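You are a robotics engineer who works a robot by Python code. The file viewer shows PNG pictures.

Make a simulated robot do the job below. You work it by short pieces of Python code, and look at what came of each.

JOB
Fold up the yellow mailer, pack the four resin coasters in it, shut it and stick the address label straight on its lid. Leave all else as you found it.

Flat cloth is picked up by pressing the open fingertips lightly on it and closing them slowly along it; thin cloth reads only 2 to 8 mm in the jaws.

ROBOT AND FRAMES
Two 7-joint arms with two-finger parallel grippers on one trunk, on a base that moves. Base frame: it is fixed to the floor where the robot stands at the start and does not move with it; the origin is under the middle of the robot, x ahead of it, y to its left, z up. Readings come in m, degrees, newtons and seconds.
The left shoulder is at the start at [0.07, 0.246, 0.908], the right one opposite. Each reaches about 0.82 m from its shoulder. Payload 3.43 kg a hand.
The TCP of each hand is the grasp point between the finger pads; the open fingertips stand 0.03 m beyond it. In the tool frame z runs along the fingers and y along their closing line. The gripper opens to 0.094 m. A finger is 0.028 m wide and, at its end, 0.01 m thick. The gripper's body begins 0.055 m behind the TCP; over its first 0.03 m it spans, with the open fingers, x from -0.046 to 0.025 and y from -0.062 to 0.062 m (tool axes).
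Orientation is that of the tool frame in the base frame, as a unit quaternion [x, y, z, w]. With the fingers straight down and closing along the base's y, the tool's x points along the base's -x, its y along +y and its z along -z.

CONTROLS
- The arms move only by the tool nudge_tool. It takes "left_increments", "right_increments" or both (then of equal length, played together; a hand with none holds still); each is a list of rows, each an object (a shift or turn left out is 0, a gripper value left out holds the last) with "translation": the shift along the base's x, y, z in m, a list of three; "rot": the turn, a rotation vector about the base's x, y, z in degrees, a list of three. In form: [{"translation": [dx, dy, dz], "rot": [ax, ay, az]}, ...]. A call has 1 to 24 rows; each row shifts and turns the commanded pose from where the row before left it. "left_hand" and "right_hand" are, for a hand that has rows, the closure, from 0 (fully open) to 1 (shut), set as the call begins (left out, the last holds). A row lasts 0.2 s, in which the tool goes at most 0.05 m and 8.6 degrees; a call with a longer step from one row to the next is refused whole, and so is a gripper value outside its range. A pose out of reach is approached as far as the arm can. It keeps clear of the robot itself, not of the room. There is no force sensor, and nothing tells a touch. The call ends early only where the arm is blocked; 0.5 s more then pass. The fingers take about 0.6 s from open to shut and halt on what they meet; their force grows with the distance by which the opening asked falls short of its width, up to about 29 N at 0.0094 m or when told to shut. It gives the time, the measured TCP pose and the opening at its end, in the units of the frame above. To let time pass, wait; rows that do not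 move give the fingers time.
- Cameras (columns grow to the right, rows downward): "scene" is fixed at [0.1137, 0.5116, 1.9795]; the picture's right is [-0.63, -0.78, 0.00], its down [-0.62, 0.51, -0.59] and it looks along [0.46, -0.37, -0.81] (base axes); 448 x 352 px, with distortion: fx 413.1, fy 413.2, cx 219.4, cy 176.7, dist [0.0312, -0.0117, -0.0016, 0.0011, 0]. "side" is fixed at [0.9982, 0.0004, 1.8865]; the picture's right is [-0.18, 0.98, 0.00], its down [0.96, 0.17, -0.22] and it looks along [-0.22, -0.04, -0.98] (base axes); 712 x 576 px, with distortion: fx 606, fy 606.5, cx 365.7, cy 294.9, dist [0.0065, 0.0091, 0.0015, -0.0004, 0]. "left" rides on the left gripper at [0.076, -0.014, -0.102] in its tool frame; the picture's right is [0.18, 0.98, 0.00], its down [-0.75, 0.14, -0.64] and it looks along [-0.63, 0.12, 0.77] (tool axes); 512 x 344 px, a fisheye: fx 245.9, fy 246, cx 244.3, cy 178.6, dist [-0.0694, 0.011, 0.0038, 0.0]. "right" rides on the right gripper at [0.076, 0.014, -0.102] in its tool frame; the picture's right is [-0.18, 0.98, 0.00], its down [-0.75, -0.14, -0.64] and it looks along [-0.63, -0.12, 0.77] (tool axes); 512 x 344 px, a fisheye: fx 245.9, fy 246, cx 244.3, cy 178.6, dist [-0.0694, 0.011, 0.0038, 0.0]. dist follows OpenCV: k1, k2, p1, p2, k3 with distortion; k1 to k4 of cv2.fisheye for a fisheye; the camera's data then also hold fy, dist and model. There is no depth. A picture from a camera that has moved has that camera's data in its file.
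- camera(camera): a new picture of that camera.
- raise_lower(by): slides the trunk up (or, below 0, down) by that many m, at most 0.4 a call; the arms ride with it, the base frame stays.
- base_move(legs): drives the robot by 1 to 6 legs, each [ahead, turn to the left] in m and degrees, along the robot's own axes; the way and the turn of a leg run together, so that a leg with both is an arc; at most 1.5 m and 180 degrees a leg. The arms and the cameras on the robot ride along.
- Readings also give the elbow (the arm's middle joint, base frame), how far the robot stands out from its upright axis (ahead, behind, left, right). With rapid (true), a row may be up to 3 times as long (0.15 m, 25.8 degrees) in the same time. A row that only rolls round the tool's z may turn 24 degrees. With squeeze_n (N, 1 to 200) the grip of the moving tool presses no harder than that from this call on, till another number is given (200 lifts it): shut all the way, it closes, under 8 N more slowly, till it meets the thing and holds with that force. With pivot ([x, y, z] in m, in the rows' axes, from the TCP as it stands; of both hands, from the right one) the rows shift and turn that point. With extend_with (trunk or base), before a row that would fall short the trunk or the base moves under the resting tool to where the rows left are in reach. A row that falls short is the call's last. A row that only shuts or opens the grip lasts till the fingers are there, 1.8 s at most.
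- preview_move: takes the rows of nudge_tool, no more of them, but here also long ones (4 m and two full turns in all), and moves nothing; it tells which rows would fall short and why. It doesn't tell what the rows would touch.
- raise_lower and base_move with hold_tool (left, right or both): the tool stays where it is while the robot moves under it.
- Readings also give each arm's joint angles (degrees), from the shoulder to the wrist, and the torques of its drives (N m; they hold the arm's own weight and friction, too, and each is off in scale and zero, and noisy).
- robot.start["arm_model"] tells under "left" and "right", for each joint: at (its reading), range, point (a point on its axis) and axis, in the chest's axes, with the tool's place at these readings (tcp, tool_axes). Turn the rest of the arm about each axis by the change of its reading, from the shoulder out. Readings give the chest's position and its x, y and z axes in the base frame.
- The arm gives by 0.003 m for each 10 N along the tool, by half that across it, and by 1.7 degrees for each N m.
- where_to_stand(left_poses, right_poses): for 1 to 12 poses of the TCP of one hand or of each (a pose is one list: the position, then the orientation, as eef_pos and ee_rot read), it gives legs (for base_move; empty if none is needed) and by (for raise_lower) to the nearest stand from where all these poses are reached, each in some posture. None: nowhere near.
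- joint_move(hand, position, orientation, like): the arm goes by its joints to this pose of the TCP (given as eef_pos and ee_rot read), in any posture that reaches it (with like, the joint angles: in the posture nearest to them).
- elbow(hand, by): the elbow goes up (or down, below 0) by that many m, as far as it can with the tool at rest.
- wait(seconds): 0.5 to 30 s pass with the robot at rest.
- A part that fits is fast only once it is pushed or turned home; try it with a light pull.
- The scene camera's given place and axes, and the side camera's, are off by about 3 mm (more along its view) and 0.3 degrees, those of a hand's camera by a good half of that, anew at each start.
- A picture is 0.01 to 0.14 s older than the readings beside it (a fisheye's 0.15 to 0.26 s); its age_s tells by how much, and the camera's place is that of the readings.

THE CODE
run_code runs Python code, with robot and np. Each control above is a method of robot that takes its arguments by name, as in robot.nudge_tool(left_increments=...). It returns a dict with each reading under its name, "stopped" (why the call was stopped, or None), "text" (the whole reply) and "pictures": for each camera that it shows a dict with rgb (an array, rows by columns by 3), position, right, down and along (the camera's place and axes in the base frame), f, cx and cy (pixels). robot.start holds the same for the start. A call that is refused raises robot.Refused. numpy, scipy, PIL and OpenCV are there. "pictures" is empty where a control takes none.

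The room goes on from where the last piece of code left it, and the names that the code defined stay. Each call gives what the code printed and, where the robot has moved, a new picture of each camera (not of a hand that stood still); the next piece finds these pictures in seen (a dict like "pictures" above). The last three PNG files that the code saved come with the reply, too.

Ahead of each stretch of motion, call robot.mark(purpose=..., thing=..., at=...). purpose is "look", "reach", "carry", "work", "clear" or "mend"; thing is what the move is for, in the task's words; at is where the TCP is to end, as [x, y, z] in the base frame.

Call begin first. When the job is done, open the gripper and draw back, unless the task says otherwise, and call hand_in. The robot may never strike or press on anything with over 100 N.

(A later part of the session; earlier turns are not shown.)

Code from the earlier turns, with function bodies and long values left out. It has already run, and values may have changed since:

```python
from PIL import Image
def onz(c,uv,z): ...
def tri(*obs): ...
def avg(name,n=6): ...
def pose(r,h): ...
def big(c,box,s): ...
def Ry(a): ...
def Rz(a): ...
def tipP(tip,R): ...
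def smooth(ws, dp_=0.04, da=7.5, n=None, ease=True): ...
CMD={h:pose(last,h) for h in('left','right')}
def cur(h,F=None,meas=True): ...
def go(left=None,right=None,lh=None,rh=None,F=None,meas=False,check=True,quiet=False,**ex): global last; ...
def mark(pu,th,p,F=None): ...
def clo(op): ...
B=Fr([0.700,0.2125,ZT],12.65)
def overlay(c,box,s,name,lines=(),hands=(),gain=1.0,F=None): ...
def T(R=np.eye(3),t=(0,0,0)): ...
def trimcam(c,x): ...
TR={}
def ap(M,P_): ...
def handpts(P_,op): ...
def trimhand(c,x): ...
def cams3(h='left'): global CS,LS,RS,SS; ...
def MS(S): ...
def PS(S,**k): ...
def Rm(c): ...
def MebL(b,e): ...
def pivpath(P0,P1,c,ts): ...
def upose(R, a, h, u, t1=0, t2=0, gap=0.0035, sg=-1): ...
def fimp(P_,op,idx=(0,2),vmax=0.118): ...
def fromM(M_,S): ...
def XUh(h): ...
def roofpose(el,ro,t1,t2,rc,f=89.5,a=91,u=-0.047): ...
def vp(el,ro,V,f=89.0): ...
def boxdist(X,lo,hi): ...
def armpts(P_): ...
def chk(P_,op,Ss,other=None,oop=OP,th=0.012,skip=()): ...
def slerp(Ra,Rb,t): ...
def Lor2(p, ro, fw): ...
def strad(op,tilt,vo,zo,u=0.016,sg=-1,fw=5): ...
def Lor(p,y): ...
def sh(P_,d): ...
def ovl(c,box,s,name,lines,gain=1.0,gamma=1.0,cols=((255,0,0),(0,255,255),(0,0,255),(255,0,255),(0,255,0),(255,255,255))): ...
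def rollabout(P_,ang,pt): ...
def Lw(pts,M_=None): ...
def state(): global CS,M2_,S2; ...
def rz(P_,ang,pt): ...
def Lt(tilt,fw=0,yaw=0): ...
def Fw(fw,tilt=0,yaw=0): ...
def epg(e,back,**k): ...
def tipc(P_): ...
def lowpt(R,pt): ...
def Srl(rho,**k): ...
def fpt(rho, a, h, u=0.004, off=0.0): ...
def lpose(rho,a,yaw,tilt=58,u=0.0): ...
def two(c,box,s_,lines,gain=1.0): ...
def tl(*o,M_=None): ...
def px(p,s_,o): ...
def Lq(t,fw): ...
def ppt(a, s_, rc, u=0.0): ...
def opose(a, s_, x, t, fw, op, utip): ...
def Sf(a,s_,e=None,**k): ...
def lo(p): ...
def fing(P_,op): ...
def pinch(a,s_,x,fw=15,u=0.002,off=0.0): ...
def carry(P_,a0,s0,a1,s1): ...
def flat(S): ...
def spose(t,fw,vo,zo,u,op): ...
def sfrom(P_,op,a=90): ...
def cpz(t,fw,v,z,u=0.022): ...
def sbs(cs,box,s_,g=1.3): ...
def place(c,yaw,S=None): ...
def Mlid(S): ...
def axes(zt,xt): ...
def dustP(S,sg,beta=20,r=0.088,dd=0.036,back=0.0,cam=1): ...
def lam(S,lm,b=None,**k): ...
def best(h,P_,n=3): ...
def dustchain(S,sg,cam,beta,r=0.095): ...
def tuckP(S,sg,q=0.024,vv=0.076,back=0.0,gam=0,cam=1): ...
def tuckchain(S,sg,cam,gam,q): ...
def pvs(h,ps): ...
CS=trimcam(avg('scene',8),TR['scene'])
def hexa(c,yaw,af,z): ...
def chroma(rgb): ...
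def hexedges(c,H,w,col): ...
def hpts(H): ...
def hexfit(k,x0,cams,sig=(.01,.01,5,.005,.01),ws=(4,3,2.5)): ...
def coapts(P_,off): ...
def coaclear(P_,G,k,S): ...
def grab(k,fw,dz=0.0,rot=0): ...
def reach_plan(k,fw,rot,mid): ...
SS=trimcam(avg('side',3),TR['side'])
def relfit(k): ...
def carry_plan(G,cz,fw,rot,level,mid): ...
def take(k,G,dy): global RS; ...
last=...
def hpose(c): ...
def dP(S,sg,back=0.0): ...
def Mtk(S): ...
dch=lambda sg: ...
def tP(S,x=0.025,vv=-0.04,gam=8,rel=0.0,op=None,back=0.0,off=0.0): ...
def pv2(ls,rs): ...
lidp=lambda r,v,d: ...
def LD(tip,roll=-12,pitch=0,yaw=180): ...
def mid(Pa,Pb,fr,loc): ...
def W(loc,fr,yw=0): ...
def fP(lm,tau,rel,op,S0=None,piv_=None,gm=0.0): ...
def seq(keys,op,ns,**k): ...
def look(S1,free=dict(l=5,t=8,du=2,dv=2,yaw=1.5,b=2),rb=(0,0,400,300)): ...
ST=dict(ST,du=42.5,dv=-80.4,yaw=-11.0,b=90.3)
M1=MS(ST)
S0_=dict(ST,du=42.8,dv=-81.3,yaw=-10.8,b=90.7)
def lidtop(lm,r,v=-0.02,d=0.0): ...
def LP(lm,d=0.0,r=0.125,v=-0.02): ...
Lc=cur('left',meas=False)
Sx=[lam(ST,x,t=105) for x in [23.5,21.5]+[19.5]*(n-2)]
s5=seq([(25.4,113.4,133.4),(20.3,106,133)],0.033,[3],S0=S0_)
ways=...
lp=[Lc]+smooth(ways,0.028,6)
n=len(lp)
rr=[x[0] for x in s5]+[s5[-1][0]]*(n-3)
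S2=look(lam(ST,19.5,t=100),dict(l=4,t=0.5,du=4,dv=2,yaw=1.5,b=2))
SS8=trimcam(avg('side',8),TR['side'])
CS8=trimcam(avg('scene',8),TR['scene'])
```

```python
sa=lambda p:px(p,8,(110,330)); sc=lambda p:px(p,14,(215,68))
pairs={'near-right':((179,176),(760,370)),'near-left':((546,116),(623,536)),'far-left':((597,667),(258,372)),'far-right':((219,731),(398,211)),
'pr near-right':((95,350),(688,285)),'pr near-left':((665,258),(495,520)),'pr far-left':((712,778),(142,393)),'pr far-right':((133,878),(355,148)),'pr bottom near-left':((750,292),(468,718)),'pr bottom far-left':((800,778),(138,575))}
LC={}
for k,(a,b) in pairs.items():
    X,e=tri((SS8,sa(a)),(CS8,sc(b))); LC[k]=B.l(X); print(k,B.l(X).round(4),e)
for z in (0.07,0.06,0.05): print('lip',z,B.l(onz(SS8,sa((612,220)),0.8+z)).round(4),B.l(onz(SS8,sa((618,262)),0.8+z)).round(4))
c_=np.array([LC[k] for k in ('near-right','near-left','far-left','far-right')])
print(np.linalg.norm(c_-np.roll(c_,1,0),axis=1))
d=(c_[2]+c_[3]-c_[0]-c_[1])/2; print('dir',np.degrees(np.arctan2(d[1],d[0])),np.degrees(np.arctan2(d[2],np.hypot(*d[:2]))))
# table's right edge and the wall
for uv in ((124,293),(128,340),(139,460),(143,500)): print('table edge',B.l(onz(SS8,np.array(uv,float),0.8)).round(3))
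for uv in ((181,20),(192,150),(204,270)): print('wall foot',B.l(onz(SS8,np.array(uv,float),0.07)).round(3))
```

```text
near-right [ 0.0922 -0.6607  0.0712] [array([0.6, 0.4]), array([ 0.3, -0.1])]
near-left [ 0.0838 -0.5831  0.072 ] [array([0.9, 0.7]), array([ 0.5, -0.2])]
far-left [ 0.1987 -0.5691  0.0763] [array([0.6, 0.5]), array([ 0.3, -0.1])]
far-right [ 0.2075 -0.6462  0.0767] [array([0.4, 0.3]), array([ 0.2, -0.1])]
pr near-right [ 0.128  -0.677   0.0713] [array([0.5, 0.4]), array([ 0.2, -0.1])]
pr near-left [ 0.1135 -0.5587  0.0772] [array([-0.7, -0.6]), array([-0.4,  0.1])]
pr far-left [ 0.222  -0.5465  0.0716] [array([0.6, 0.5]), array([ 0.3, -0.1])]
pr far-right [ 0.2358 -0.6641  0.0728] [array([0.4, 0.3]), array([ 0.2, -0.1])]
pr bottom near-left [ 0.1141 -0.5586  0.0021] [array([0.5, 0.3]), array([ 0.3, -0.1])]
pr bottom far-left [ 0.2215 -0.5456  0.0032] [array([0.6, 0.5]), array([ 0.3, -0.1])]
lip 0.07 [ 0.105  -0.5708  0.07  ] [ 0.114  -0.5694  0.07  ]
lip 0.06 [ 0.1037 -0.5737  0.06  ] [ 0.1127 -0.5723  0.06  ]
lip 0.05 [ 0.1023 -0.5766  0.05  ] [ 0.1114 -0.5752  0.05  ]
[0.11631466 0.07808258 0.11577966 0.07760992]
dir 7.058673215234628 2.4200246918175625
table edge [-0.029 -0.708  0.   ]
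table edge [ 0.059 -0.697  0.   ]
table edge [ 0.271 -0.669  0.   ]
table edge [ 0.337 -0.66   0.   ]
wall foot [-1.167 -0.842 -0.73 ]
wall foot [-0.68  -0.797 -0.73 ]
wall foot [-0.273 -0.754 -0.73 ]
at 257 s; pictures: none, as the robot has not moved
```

```python
ST=dict(ST,du=48.8,dv=-83.0,yaw=-8.8,b=90.0); M1=MS(ST); iM1=np.linalg.inv(M1); RB=M1[:3,:3]
print([ (j['range']) for j in robot.start['arm_model']['right']['joints']] if 'joints' in robot.start['arm_model']['right'] else robot.start['arm_model']['right'])
Lc=cur('left',meas=False); Rc=cur('right',meas=False)
print(lo(tipc(Lc)),lo(tipc(cur('left'))))
t0=lo(tipc(Lc)); r0=np.hypot(0.0745-(t0[0]-0.013),t0[2]-0.0785); print(r0)
def LP(lm,d=0.0,r=0.131,v=t0[1],fr=1):
    e=lidtop(lm,r,v); P_=LD((e[0]+0.013,e[1],e[2]+d),roll=0); return (P_[0],Lc[1])
lp=[Lc,Lc]+[LP(x) for x in (17.5,14.5,11,7.5,4.5,2,0.3)]
zr=Rc[1][:,2]; bk=-zr*0.8+RB@np.array([-0.25,0,0])
rr=[(Rc[0]+bk*d,Rc[1]) for d in (0.008,0.022,0.036,0.045)]; rr+= [rr[-1]]*(len(lp)-4)
lms=[19.3,19.3,17.5,14.5,11,7.5,4.5,2,0.3]
for i in range(len(lp)):
    Sx=lam(ST,lms[i],t=96); print(i,lo(tipc(lp[i])).round(4),chk(lp[i],0.07,[Sx],rr[i],0.033,th=0.008),chk(rr[i],0.033,[Sx],th=0.012))
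print(pv2(lp,rr))
```

```text
{'at': [162.54, 5.79, -3.09, 64.77, 36.48, -120.34, 35.8], 'range': [[-66.0, 170.0], [-23.0, 147.0], [-147.0, 147.0], [2.0, 144.0], [-164.0, 164.0], [-164.0, 164.0], [-172.0, 172.0]], 'point': [[0.0699, -0.177, 0.0001], [0.0699, -0.2462, 0.0001], [0.0958, -0.255, 0.0825], [0.1844, -0.277, 0.2659], [0.2861, -0.2888, 0.309], [0.5107, -0.3097, 0.3383], [0.5107, -0.3097, 0.2833]], 'axis': [[0.0, -1.0, 0.0], [0.954, 0.0, -0.2999], [0.2983, -0.1008, 0.9491], [0.0816, 0.9935, 0.0799], [0.9874, -0.0915, 0.129], [0.5068, -0.7023, -0.4999], [0.0004, -0.0001, -1.0]], 'slides': [False, False, False, False, False, False, False], 'tcp': [0.5108, -0.3097, 0.1483], 'tool_axes': [[-1.0, 0.0, -0.0004], [0.0, 1.0, -0.0001], [0.0004, -0.0001, -1.0]]}
[-0.03726814 -0.02009393  0.12216102] [-0.03783375 -0.02081331  0.12410078]
0.1321868852218495
0 [-0.0373 -0.0201  0.1222] ['tip+/lid -1', 'tip-/lid 0'] ['tip+/tuck 10']
1 [-0.0373 -0.0201  0.1222] ['tip+/lid -1', 'tip-/lid 0'] []
2 [-0.037  -0.0201  0.1178] ['tip+/lid -1', 'tip-/lid 0'] []
3 [-0.039  -0.0201  0.1113] ['tip+/lid -1', 'tip-/lid 0'] []
4 [-0.0408 -0.0201  0.1035] ['tip+/lid -1', 'tip-/lid 0'] []
5 [-0.0422 -0.0201  0.0956] ['tip+/lid -0', 'tip-/lid 0'] []
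6 [-0.043  -0.0201  0.0888] ['tip+/lid -0', 'tip-/lid 0'] []
7 [-0.0434 -0.0201  0.0831] ['tip+/lid -0', 'tip-/lid 0'] []
8 [-0.0435 -0.0201  0.0792] ['tip+/lid -0', 'tip-/lid 0'] []
every row is in reach
at 257 s; pictures: scene, side
```

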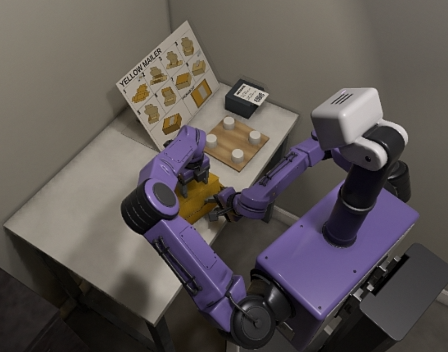

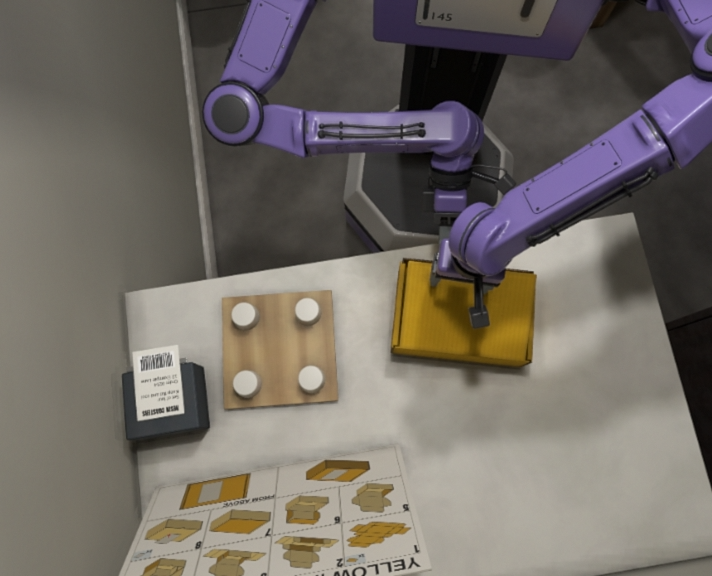

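```python
mark('work','lid of the yellow mailer',lp[-1][0])
tq=lambda h:np.array(last[h+'_joint torques'])
q0=tq('left')
go(left=lp[1:5],right=rr[:4],quiet=True)
e=(pose(last,'left')[0]-CMD['left'][0])@B.R*1000; print(e.round(1),(tq('left')-q0).round(2))
if e[2]<4.5:
    go(left=lp[5:],quiet=True)
    e=(pose(last,'left')[0]-CMD['left'][0])@B.R*1000; print(e.round(1),(tq('left')-q0).round(2))
print(lo(tipc(cur('left'))))
S2=look(lam(ST,1,t=90),dict(l=3,t=0.5,du=4,dv=2,yaw=1.5,b=2,f=3),rb=(60,0,460,300))
```

```text
[-2.1 -0.5  0.9] [ 0.15  0.21 -0.74 -0.15  0.01  0.25 -0.07]
[-0.4 -0.4  0.2] [ 0.61 -0.33  0.29  0.18  0.01 -0.09 -0.02]
[-0.04375724 -0.02065661  0.07940012]
{'l': 66.9, 't': 90.0, 'du': 50.4, 'dv': -83.0, 'yaw': -8.8, 'b': 98.0, 'f': 86.3} [45, 31] 0.21
lam 15.023955919309856 t 89.97505302299814
at 259 s; pictures: scene, right, left, side, a.png, b.png, c.png
```

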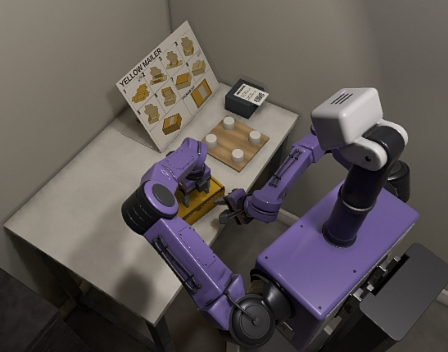

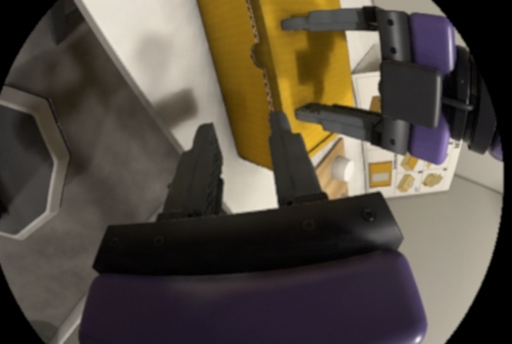

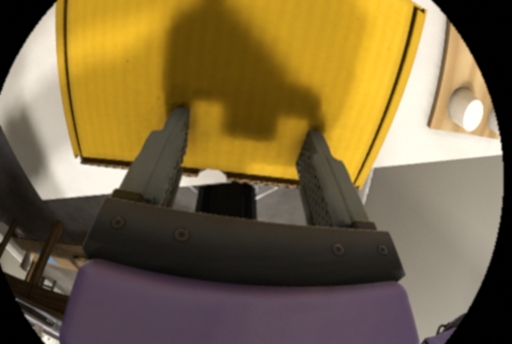

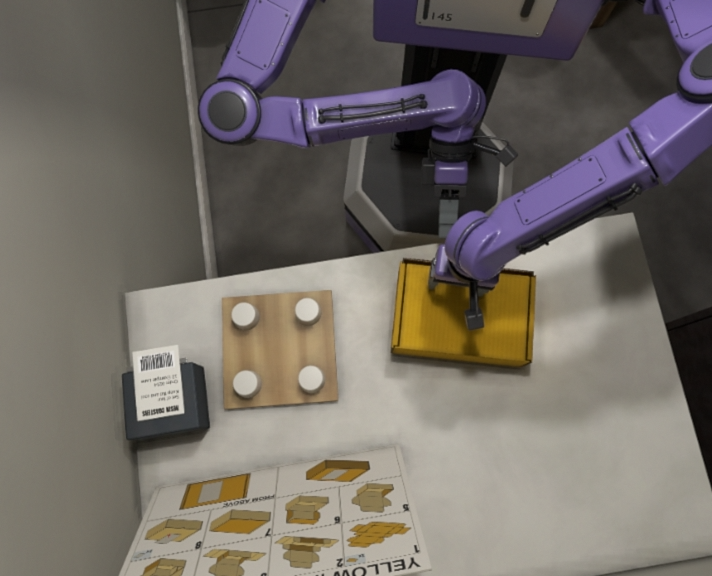

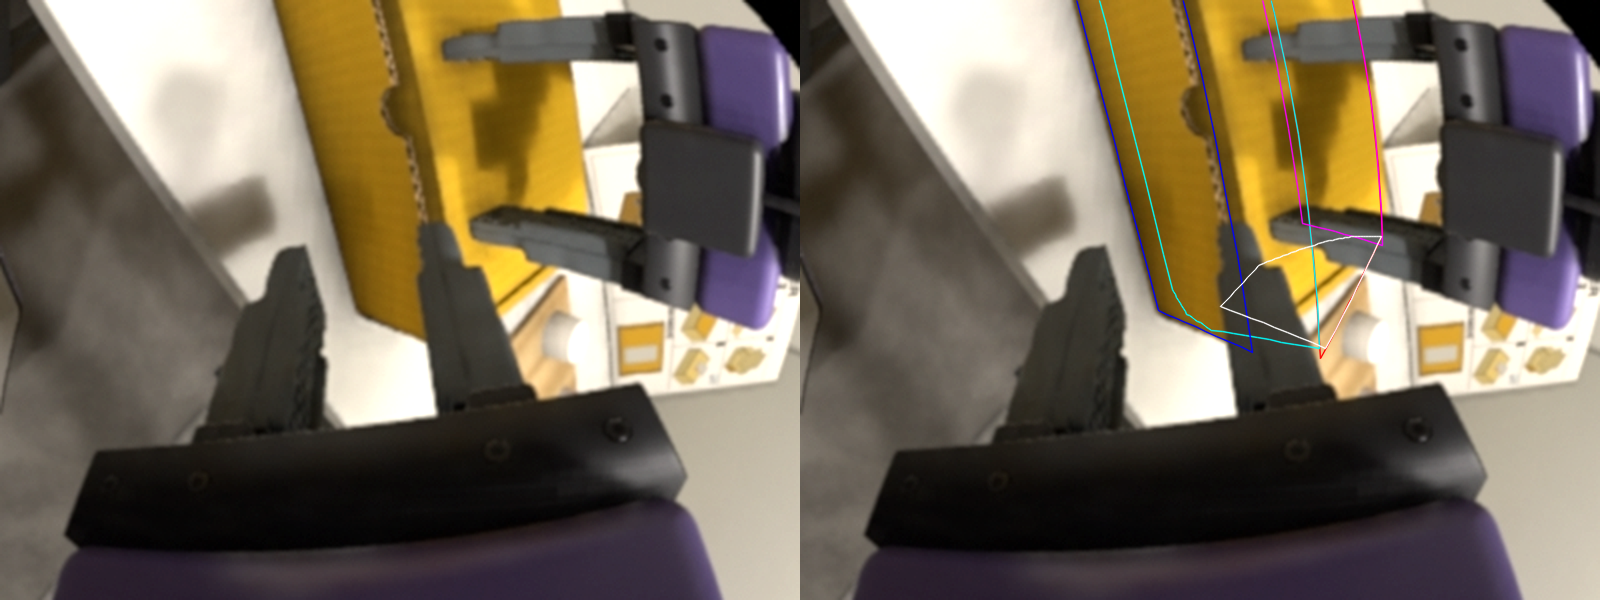

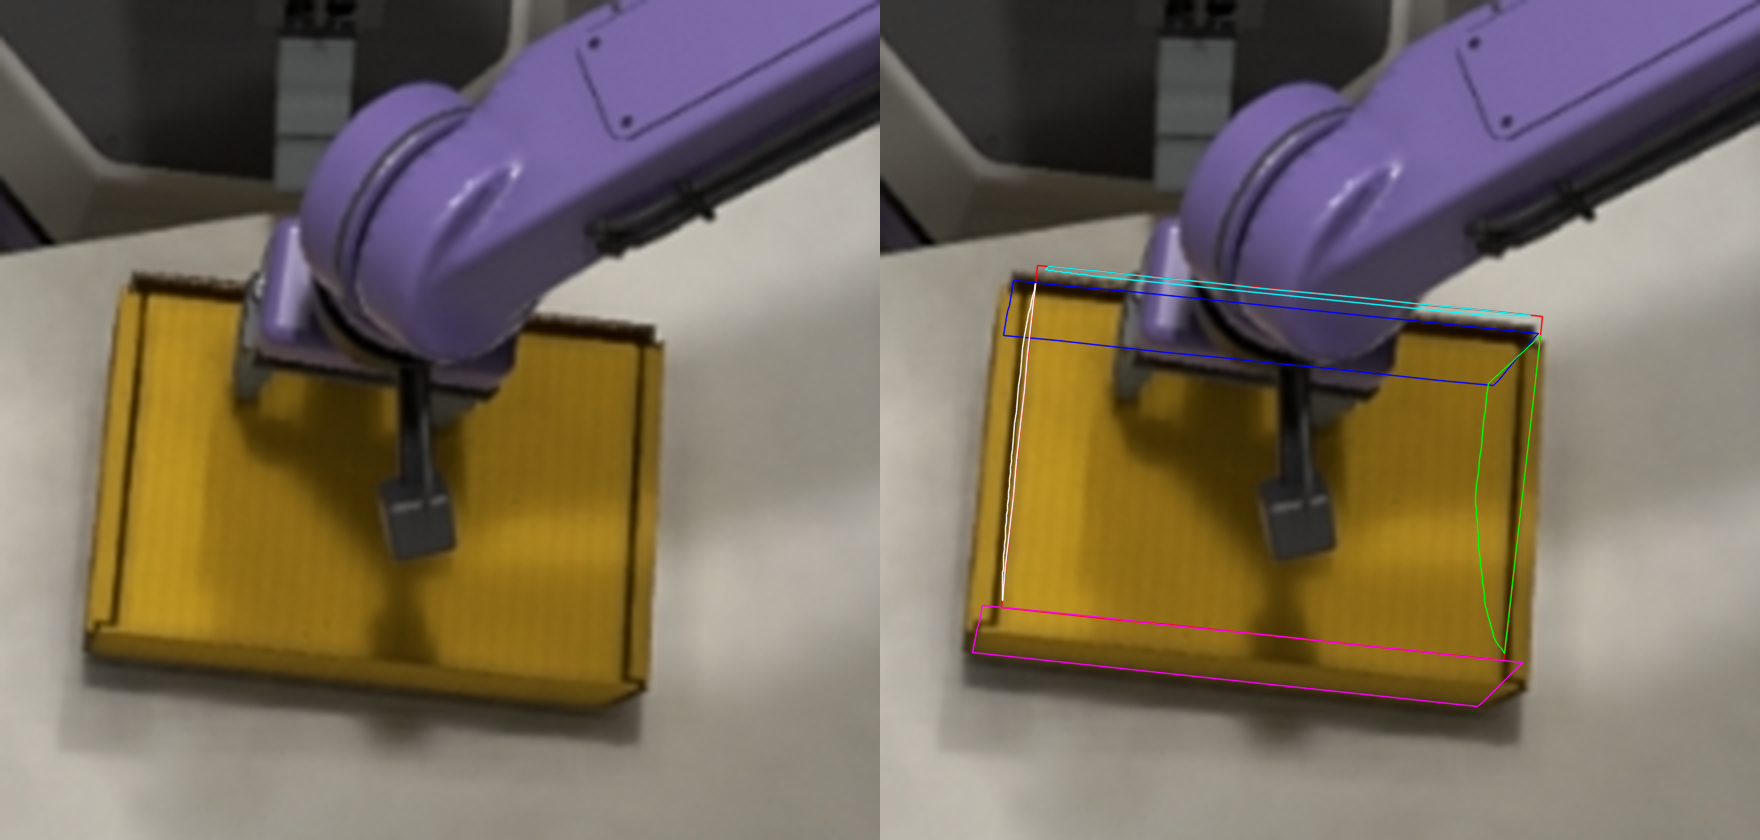

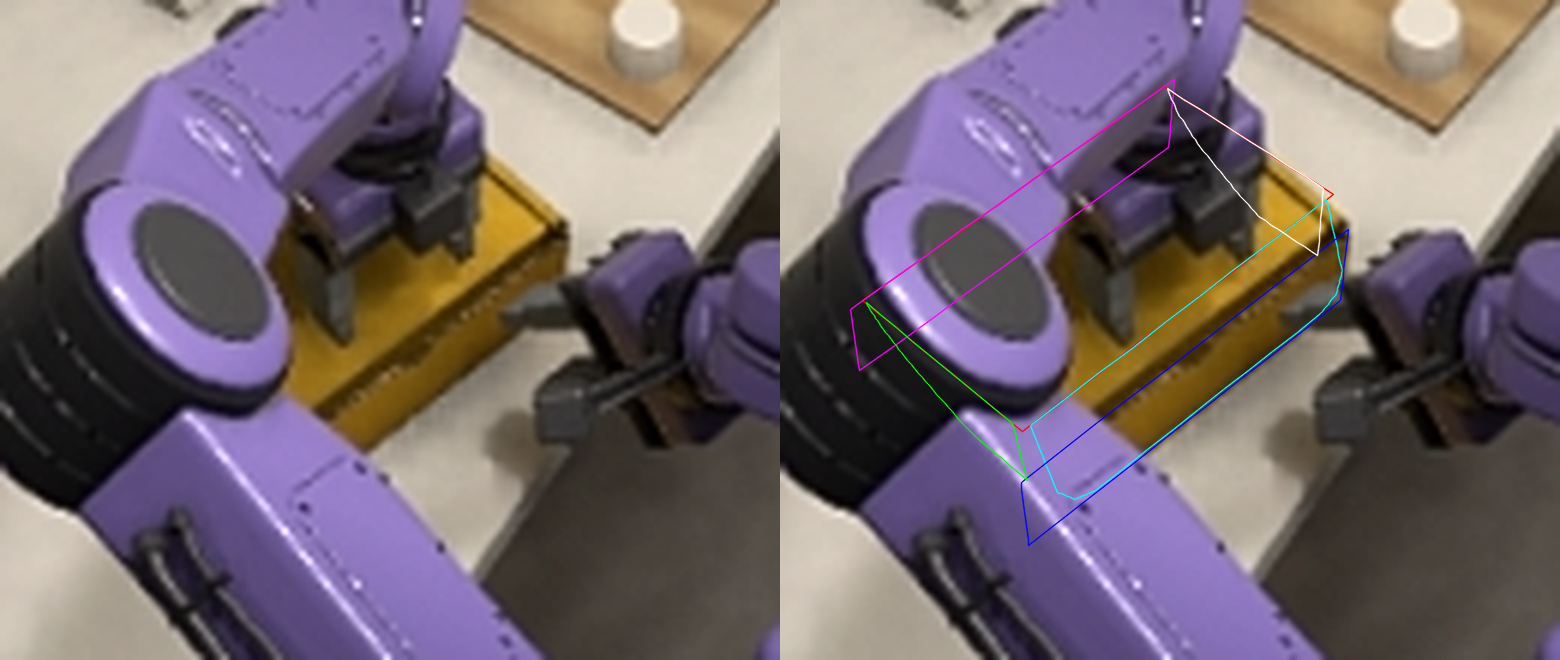

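```python
LS=trimhand(avg('left',4),TR['left']); RS=avg('right',4)
Image.fromarray(np.clip(big(LS,(40,0,440,220),4),0,255).astype(np.uint8)).save('a.png')
Sx=lam(ST,0.3,t=88); Pn=PS(Sx)
ln=[np.vstack([Pn[k],Pn[k][:1]]) for k in ('lid','front','back','soL','soR')]
ovl(RS,(180,0,380,190),4,'b.png',ln,1.2)
ovl(SS,(380,245,550,380),5,'c.png',ln,1.2)
for k in ('lid','front','back','soL','siL'): print(k,np.array([lo(p) for p in Pn[k]]).round(4))
```

```text
lid [[ 0.0745 -0.106   0.077 ]
 [-0.0705 -0.106   0.0778]
 [-0.0705  0.106   0.0778]
 [ 0.0745  0.106   0.077 ]
 [ 0.0745 -0.106   0.077 ]]
front [[-0.0745 -0.114   0.0015]
 [-0.0794 -0.114   0.0768]
 [-0.0794  0.114   0.0768]
 [-0.0745  0.114   0.0015]
 [-0.0745 -0.114   0.0015]]
back [[ 0.0745 -0.114   0.0015]
 [ 0.0745 -0.114   0.077 ]
 [ 0.0745  0.114   0.077 ]
 [ 0.0745  0.114   0.0015]
 [ 0.0745 -0.114   0.0015]]
soL [[-0.075   0.116   0.0015]
 [-0.075   0.116   0.0775]
 [ 0.075   0.116   0.0775]
 [ 0.075   0.116   0.0015]
 [-0.075   0.116   0.0015]]
siL [[-0.071   0.1085  0.0775]
 [-0.069   0.1085  0.005 ]
 [ 0.069   0.1085  0.005 ]
 [ 0.071   0.1085  0.0775]
 [-0.071   0.1085  0.0775]]
at 259 s; pictures: a.png, b.png, c.png
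```

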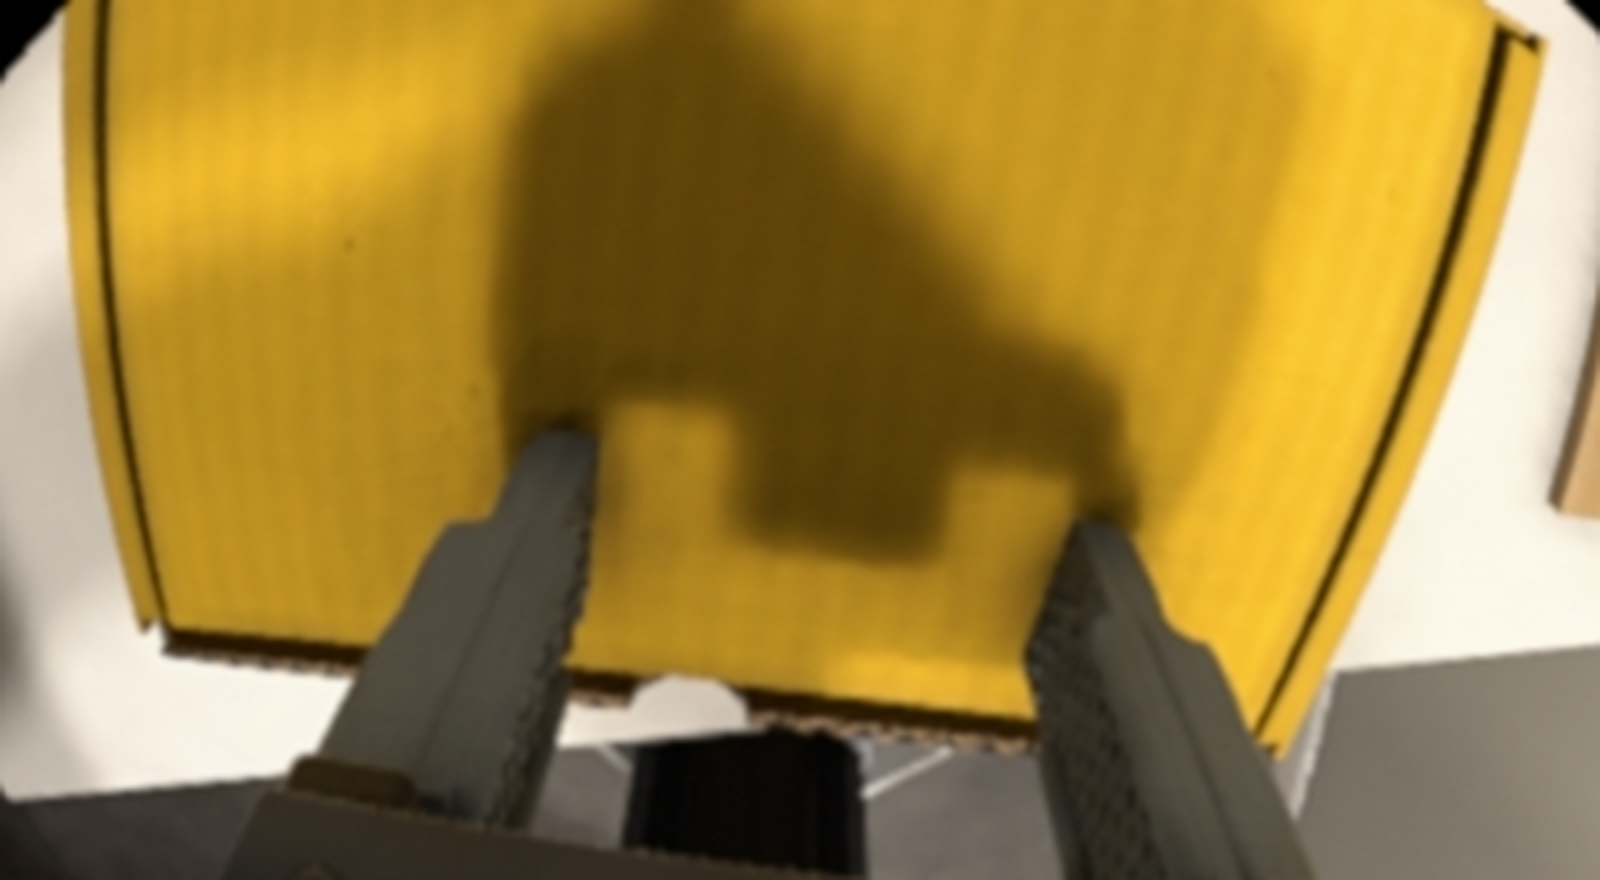

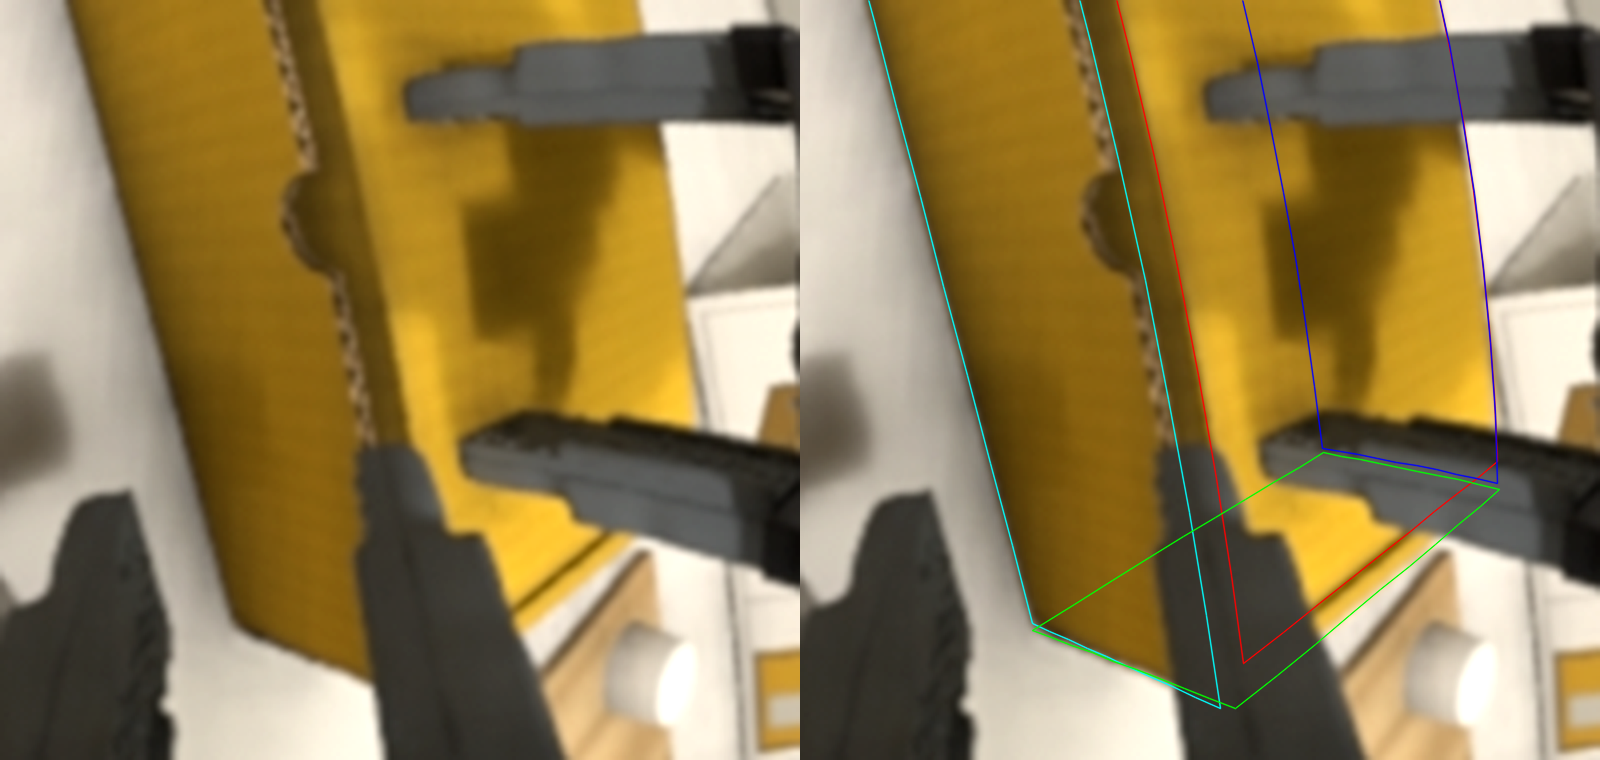

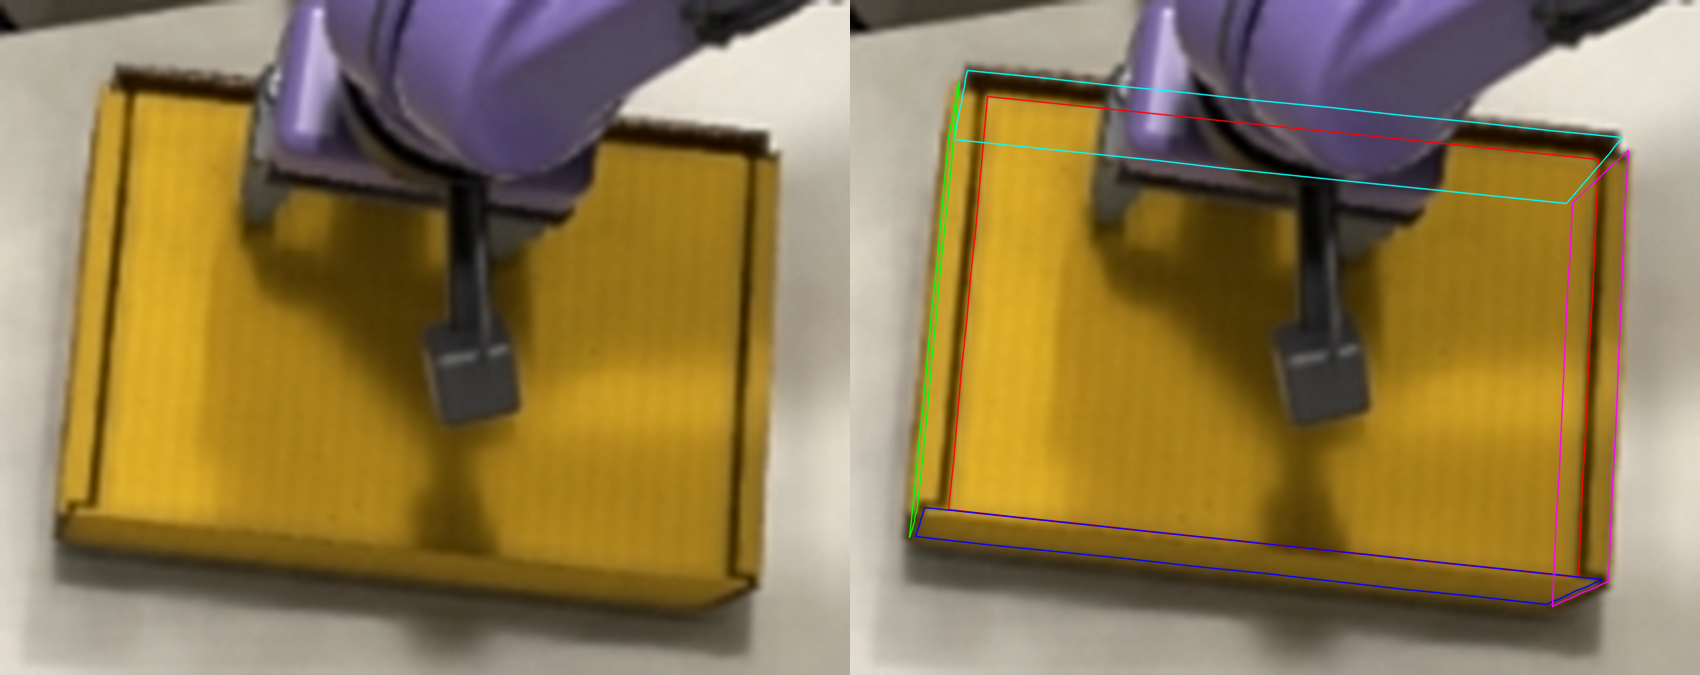

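```python
cn=np.array([LC[k] for k in ('near-right','near-left','far-left','far-right')])
ly=7.06; ld=np.array([np.cos(np.radians(ly)),np.sin(np.radians(ly)),0]); lx=np.array([-ld[1],ld[0],0])
ln0=(cn[0]+cn[1])/2; ln0[2]=0.073
RL=axes(ld,lx); print(RL.round(2))
Gpre=tipP(ln0-0.028*ld+np.array([0,0,0.001]),RL); Gl=tipP(ln0+0.017*ld,RL)
Rc=cur('right',meas=False); print(Rc[0],Gpre[0])
ways=[Rc,(np.array([-0.105,-0.22,0.135]),slerp(Rc[1],RL,0.2)),(np.array([-0.06,-0.45,0.125]),slerp(Rc[1],RL,0.7)),(np.array([-0.012,-0.60,0.092]),slerp(Rc[1],RL,0.97)),(Gpre[0]-0.016*ld+np.array([0,0.003,0.003]),RL),Gpre]
rp=smooth(ways,0.045,7)
print(len(rp),pvs('right',rp+[Gl]))
def scene_clear(P_,op):
    X=np.vstack(handpts(P_,op)+[armpts(P_)])
    over=X[:,0]>-0.079+0.111*(-0.285-X[:,1])-0.01
    return dict(table=round(float(X[over,2].min()),3) if over.any() else None,wall=round(float((X[:,1]-(-0.754+0.1*(X[:,0]+0.273))).min()),3),ped=round(float(boxdist(X,[-0.005,-0.52,0],[0.19,-0.315,0.038]).min()),3))
for P_ in rp+[Gl]: print(P_[0].round(3),scene_clear(P_,0.03),chk(P_,0.03,[Sx]))
```

```text
[[-0.12  0.    0.99]
 [ 0.99 -0.    0.12]
 [ 0.    1.    0.  ]]
[-0.10859627 -0.11594458  0.12040313] [ 0.03047811 -0.62905527  0.074     ]
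14 d would fall short: row 3, 4, 5, 6 (row 3: joint 4 at its end (1 is at the shoulder); short by 0.023 m and 2.0 degrees; another posture of the arm reaches the last pose; with extend_with the robot looks for a place from which the rows are in reach)
[-0.108 -0.145  0.126] {'table': 0.087, 'wall': 0.548, 'ped': 0.186} []
[-0.107 -0.187  0.133] {'table': 0.094, 'wall': 0.506, 'ped': 0.158} []
[-0.104 -0.229  0.135] {'table': 0.097, 'wall': 0.463, 'ped': 0.13} []
[-0.1   -0.272  0.134] {'table': 0.096, 'wall': 0.42, 'ped': 0.106} []
[-0.093 -0.313  0.133] {'table': 0.096, 'wall': 0.378, 'ped': 0.093} []
[-0.084 -0.355  0.131] {'table': 0.096, 'wall': 0.335, 'ped': 0.084} []
[-0.074 -0.396  0.129] {'table': 0.095, 'wall': 0.293, 'ped': 0.074} []
[-0.063 -0.437  0.126] {'table': 0.093, 'wall': 0.25, 'ped': 0.066} []
[-0.053 -0.478  0.122] {'table': 0.091, 'wall': 0.206, 'ped': 0.058} []
[-0.043 -0.519  0.115] {'table': 0.084, 'wall': 0.162, 'ped': 0.049} []
[-0.031 -0.558  0.105] {'table': 0.075, 'wall': 0.119, 'ped': 0.045} []
[-0.014 -0.596  0.093] {'table': 0.063, 'wall': 0.078, 'ped': 0.066} []
[ 0.01  -0.627  0.079] {'table': 0.029, 'wall': 0.043, 'ped': 0.09} []
[ 0.03  -0.629  0.074] {'table': 0.024, 'wall': 0.039, 'ped': 0.075} []
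[ 0.075 -0.624  0.073] {'table': 0.023, 'wall': 0.04, 'ped': 0.032} []
at 259 s; pictures: scene, side
```

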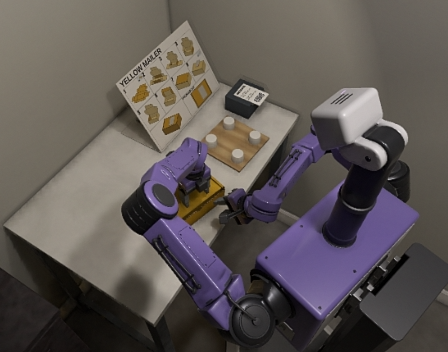

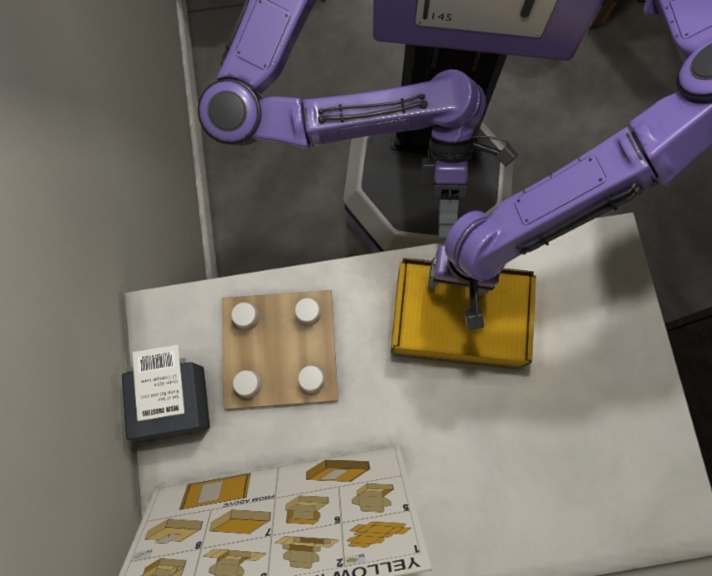

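```python
GY=-8.0
RG=Rz(GY)@RL; gd=RG[:,2]
Gl=tipP(ln0+0.016*ld+0.004*lx,RG); Gpre=(Gl[0]-0.045*gd+np.array([0,0,0.001]),RG)
ways=[Rc,(np.array([-0.085,-0.22,0.125]),slerp(Rc[1],RG,0.35)),(np.array([-0.05,-0.43,0.118]),slerp(Rc[1],RG,0.8)),(np.array([-0.008,-0.585,0.092]),slerp(Rc[1],RG,0.99)),(Gpre[0]-0.014*gd+np.array([0,0.003,0.003]),RG),Gpre]
rp=smooth(ways,0.045,7)
print(len(rp),pvs('right',rp+[Gl]))
for P_ in rp+[Gl]: print(P_[0].round(3),scene_clear(P_,0.03),chk(P_,0.03,[Sx],cur('left'),0.07))
# where the label is to go, and the hand with it
Mlab=T(axes([0,0,1],ld),ln0)   # label frame: origin at near end, x along it
print(Mlab.round(3))
GH=ap(np.linalg.inv(Mlab),Gl)
def labM(th,dz=0.0,du=0.0):
    far=np.array([0.002+0.058+du,0,0.0787+dz]); R_=Ry(th); return M1@T(R_,far-R_@np.array([0.116,0,0]))
Pl=ap(labM(13),GH); print(lo(Pl[0]),Pl[1][:,2]); print(chk(Pl,0.01,[Sx],th=0.03))
print(pvs('right',rp[1::2]+[Gl,(Gl[0]+np.array([-0.02,0,0.05]),RG),(np.array([-0.01,-0.35,0.15]),slerp(RG,Pl[1],0.5)),ap(labM(13,0.03),GH),Pl,(Pl[0]-0.05*Pl[1][:,2],Pl[1])]))
```

```text
13 every row is in reach
[-0.102 -0.144  0.122] {'table': 0.083, 'wall': 0.549, 'ped': 0.184} []
[-0.092 -0.186  0.124] {'table': 0.086, 'wall': 0.508, 'ped': 0.148} []
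[-0.083 -0.229  0.125] {'table': 0.088, 'wall': 0.464, 'ped': 0.11} []
[-0.076 -0.273  0.124] {'table': 0.089, 'wall': 0.421, 'ped': 0.08} []
[-0.069 -0.316  0.123] {'table': 0.089, 'wall': 0.377, 'ped': 0.068} []
[-0.063 -0.36   0.122] {'table': 0.089, 'wall': 0.333, 'ped': 0.062} []
[-0.055 -0.404  0.119] {'table': 0.088, 'wall': 0.289, 'ped': 0.057} []
[-0.047 -0.447  0.117] {'table': 0.086, 'wall': 0.245, 'ped': 0.052} []
[-0.038 -0.49   0.112] {'table': 0.081, 'wall': 0.201, 'ped': 0.047} []
[-0.027 -0.533  0.105] {'table': 0.075, 'wall': 0.158, 'ped': 0.04} []
[-0.013 -0.573  0.095] {'table': 0.065, 'wall': 0.116, 'ped': 0.048} []
[ 0.009 -0.608  0.08 ] {'table': 0.03, 'wall': 0.079, 'ped': 0.074} []
[ 0.028 -0.615  0.074] {'table': 0.024, 'wall': 0.07, 'ped': 0.06} []
[ 0.073 -0.615  0.073] {'table': 0.023, 'wall': 0.065, 'ped': 0.016} []
[[ 0.992 -0.123  0.     0.088]
 [ 0.123  0.992  0.    -0.622]
 [ 0.     0.     1.     0.073]
 [ 0.     0.     0.     1.   ]]
[-0.06638363  0.00817519  0.10787796] [ 0.93223776 -0.28514894 -0.22276185]
['fin-/front 12', 'fin-/lid 7', 'fin-/tuck 9', 'tip+/lid 27', 'tip-/front 20', 'tip-/lid 7', 'tip-/tuck 14']
every row is in reach
at 259 s; pictures: scene, side
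```

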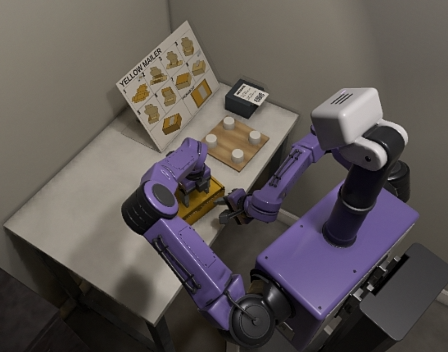

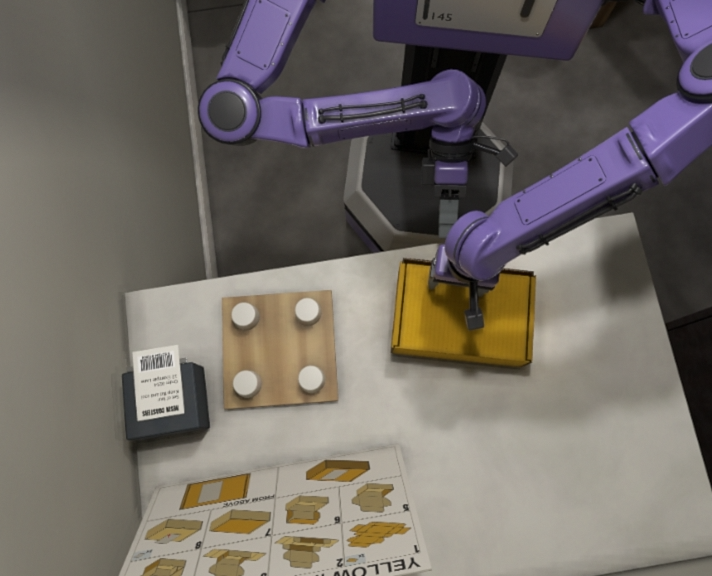

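```python
Lc=cur('left',meas=False); Lpr=(Lc[0]-np.array([0,0,0.003]),Lc[1])
lp=[(Lc[0]-np.array([0,0,0.0015]),Lc[1])]+[Lpr]*(len(rp)-1)
q0=tq('left')
mark('reach','address label',Gpre[0])
go(left=lp,right=rp,rh=clo(0.03))
print((tq('left')-q0).round(2), lo(tipc(cur('left'))), B.l(np.array(last['right_elbow'])))
cams3(); RS=avg('right',4)
lab=np.array([[0,-.0389,0],[0,.0389,0],[.116,.0389,0],[.116,-.0389,0],[0,-.0389,0]])
labw=lambda M_:lab@M_[:3,:3].T+M_[:3,3]
ovl(RS,(130,0,370,220),4,'a.png',[labw(Mlab)],1.2)
overlay(SS,(90,150,330,460),3,'b.png',[labw(Mlab)],('right',))
```

```text
t 262.8 stopped None
left box [ 0.0012 -0.1081  0.1076] z [ 0. -0. -1.] x [ 0.98 -0.2   0.  ] open 0.07 [117.1, 7.2, 47.6, 88.7, 105.4, 66.4, 40.6]
right box [ 0.0274 -0.6191  0.0743] z [ 1.   -0.02  0.  ] x [0.02 1.   0.  ] open 0.0298 [57.2, 73.2, 82.7, 79.9, -104.8, 46.0, 77.6]
base [0.2269, 0.0562, 3.6] chest z 1.1533
 err left [-0.7 -0.5  1.4] [-0.2 -0.2 -0.3]
 err right [-1.1 -4.4  0.3] [ 0.   0.  -0.1]
[ 0.4   0.18 -0.02  0.13  0.04  0.18 -0.01] [-0.04400344 -0.02073961  0.0776003 ] [-0.41856619 -0.58360253  0.2894    ]
at 263 s; pictures: scene, right, side, a.png, b.png
```

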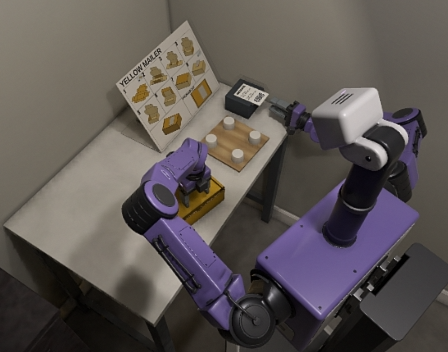

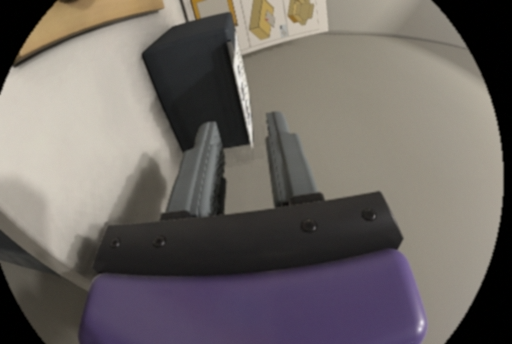

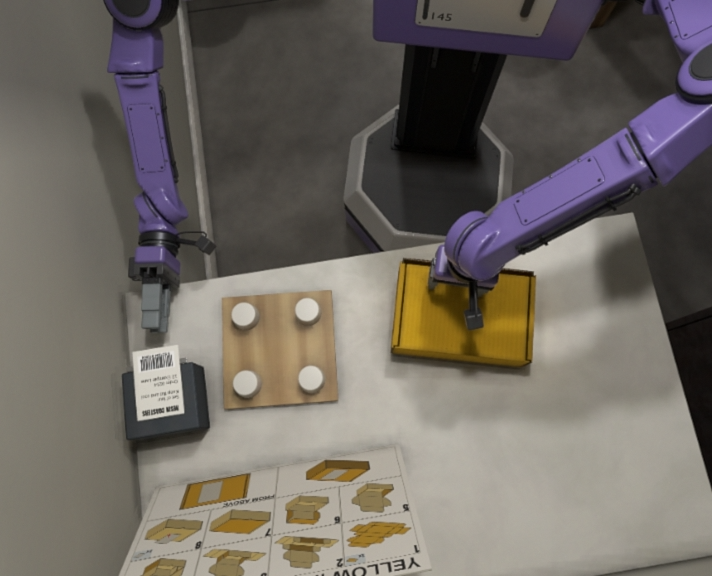

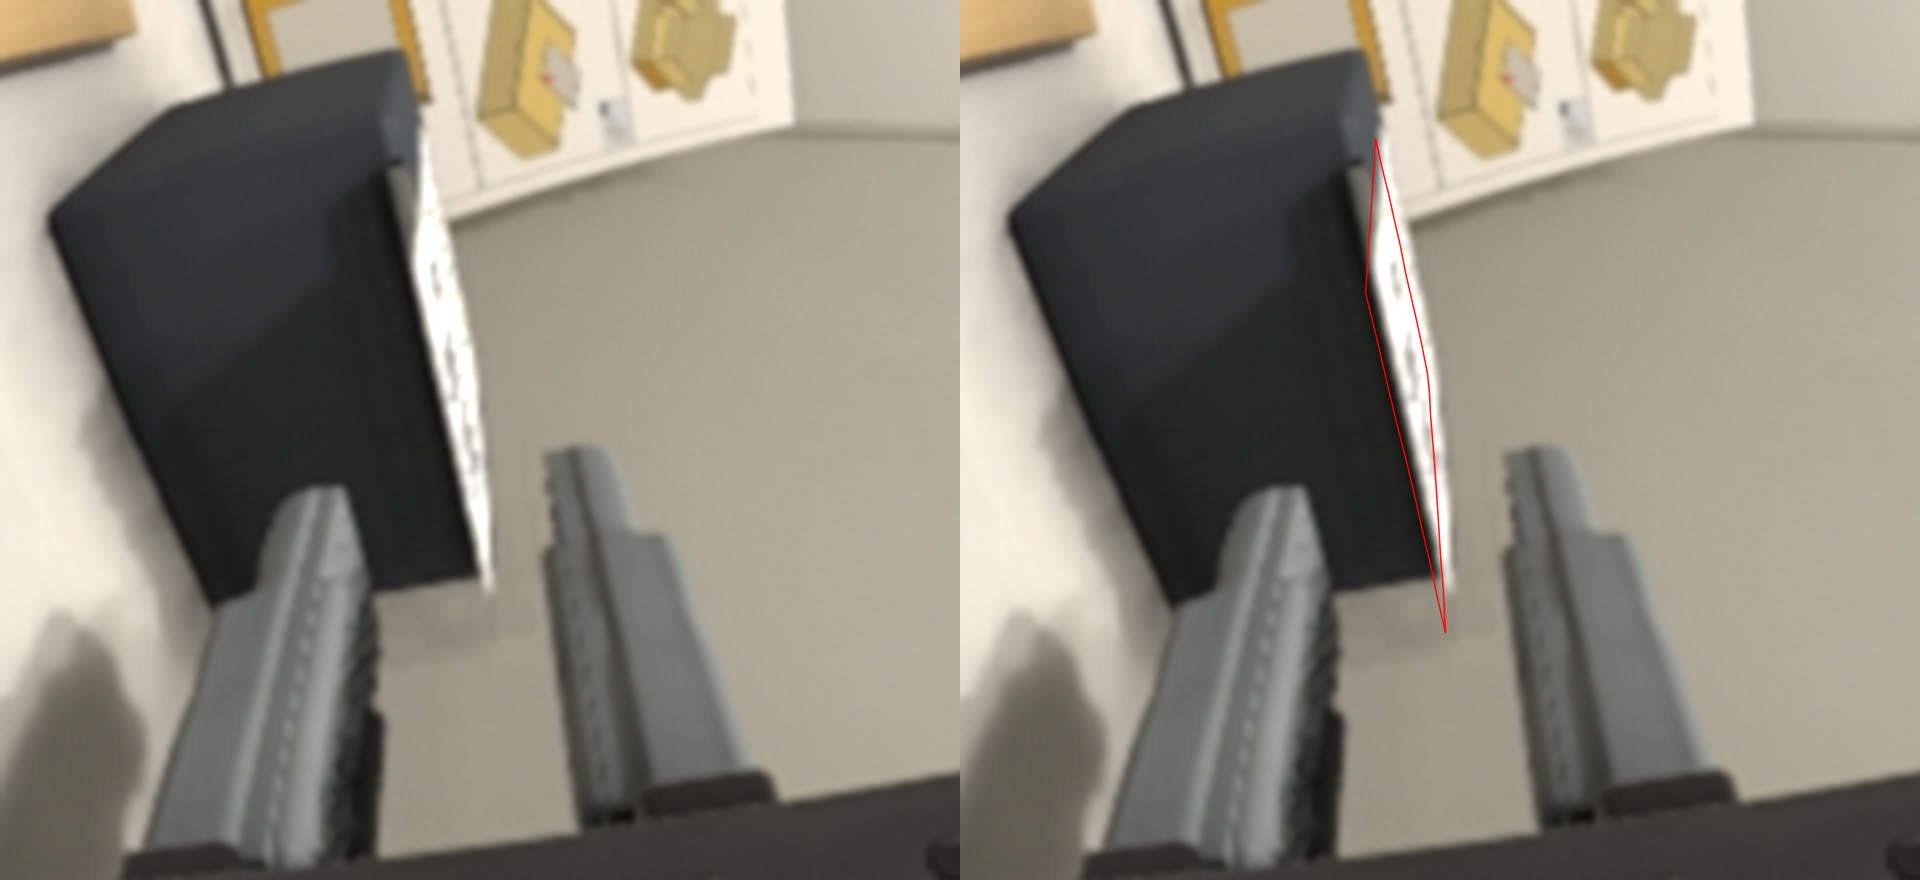

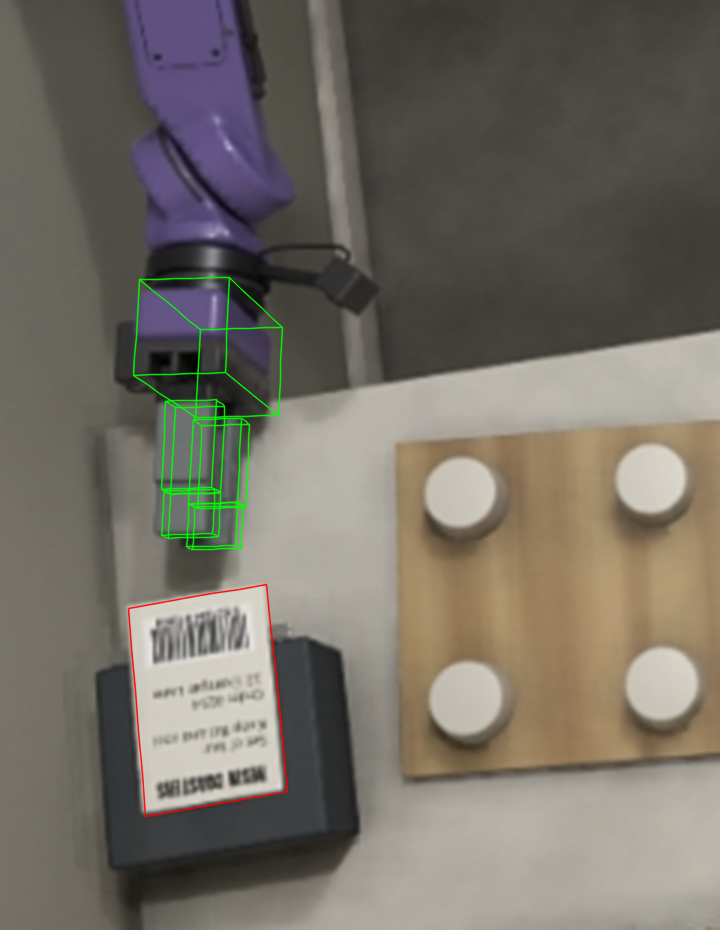

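```python
RS=avg('right',6)
im=big(RS,(215,15,275,160),8); Image.fromarray(np.clip(im,0,255).astype(np.uint8)).save('a.png')
overlay(SS,(115,285,215,380),10,'b.png',[labw(Mlab)],('right',))
overlay(CS,(215,68,315,140),10,'c.png',[labw(Mlab)],('right',),1.3)
```

```text
at 263 s; pictures: a.png, b.png, c.png
```

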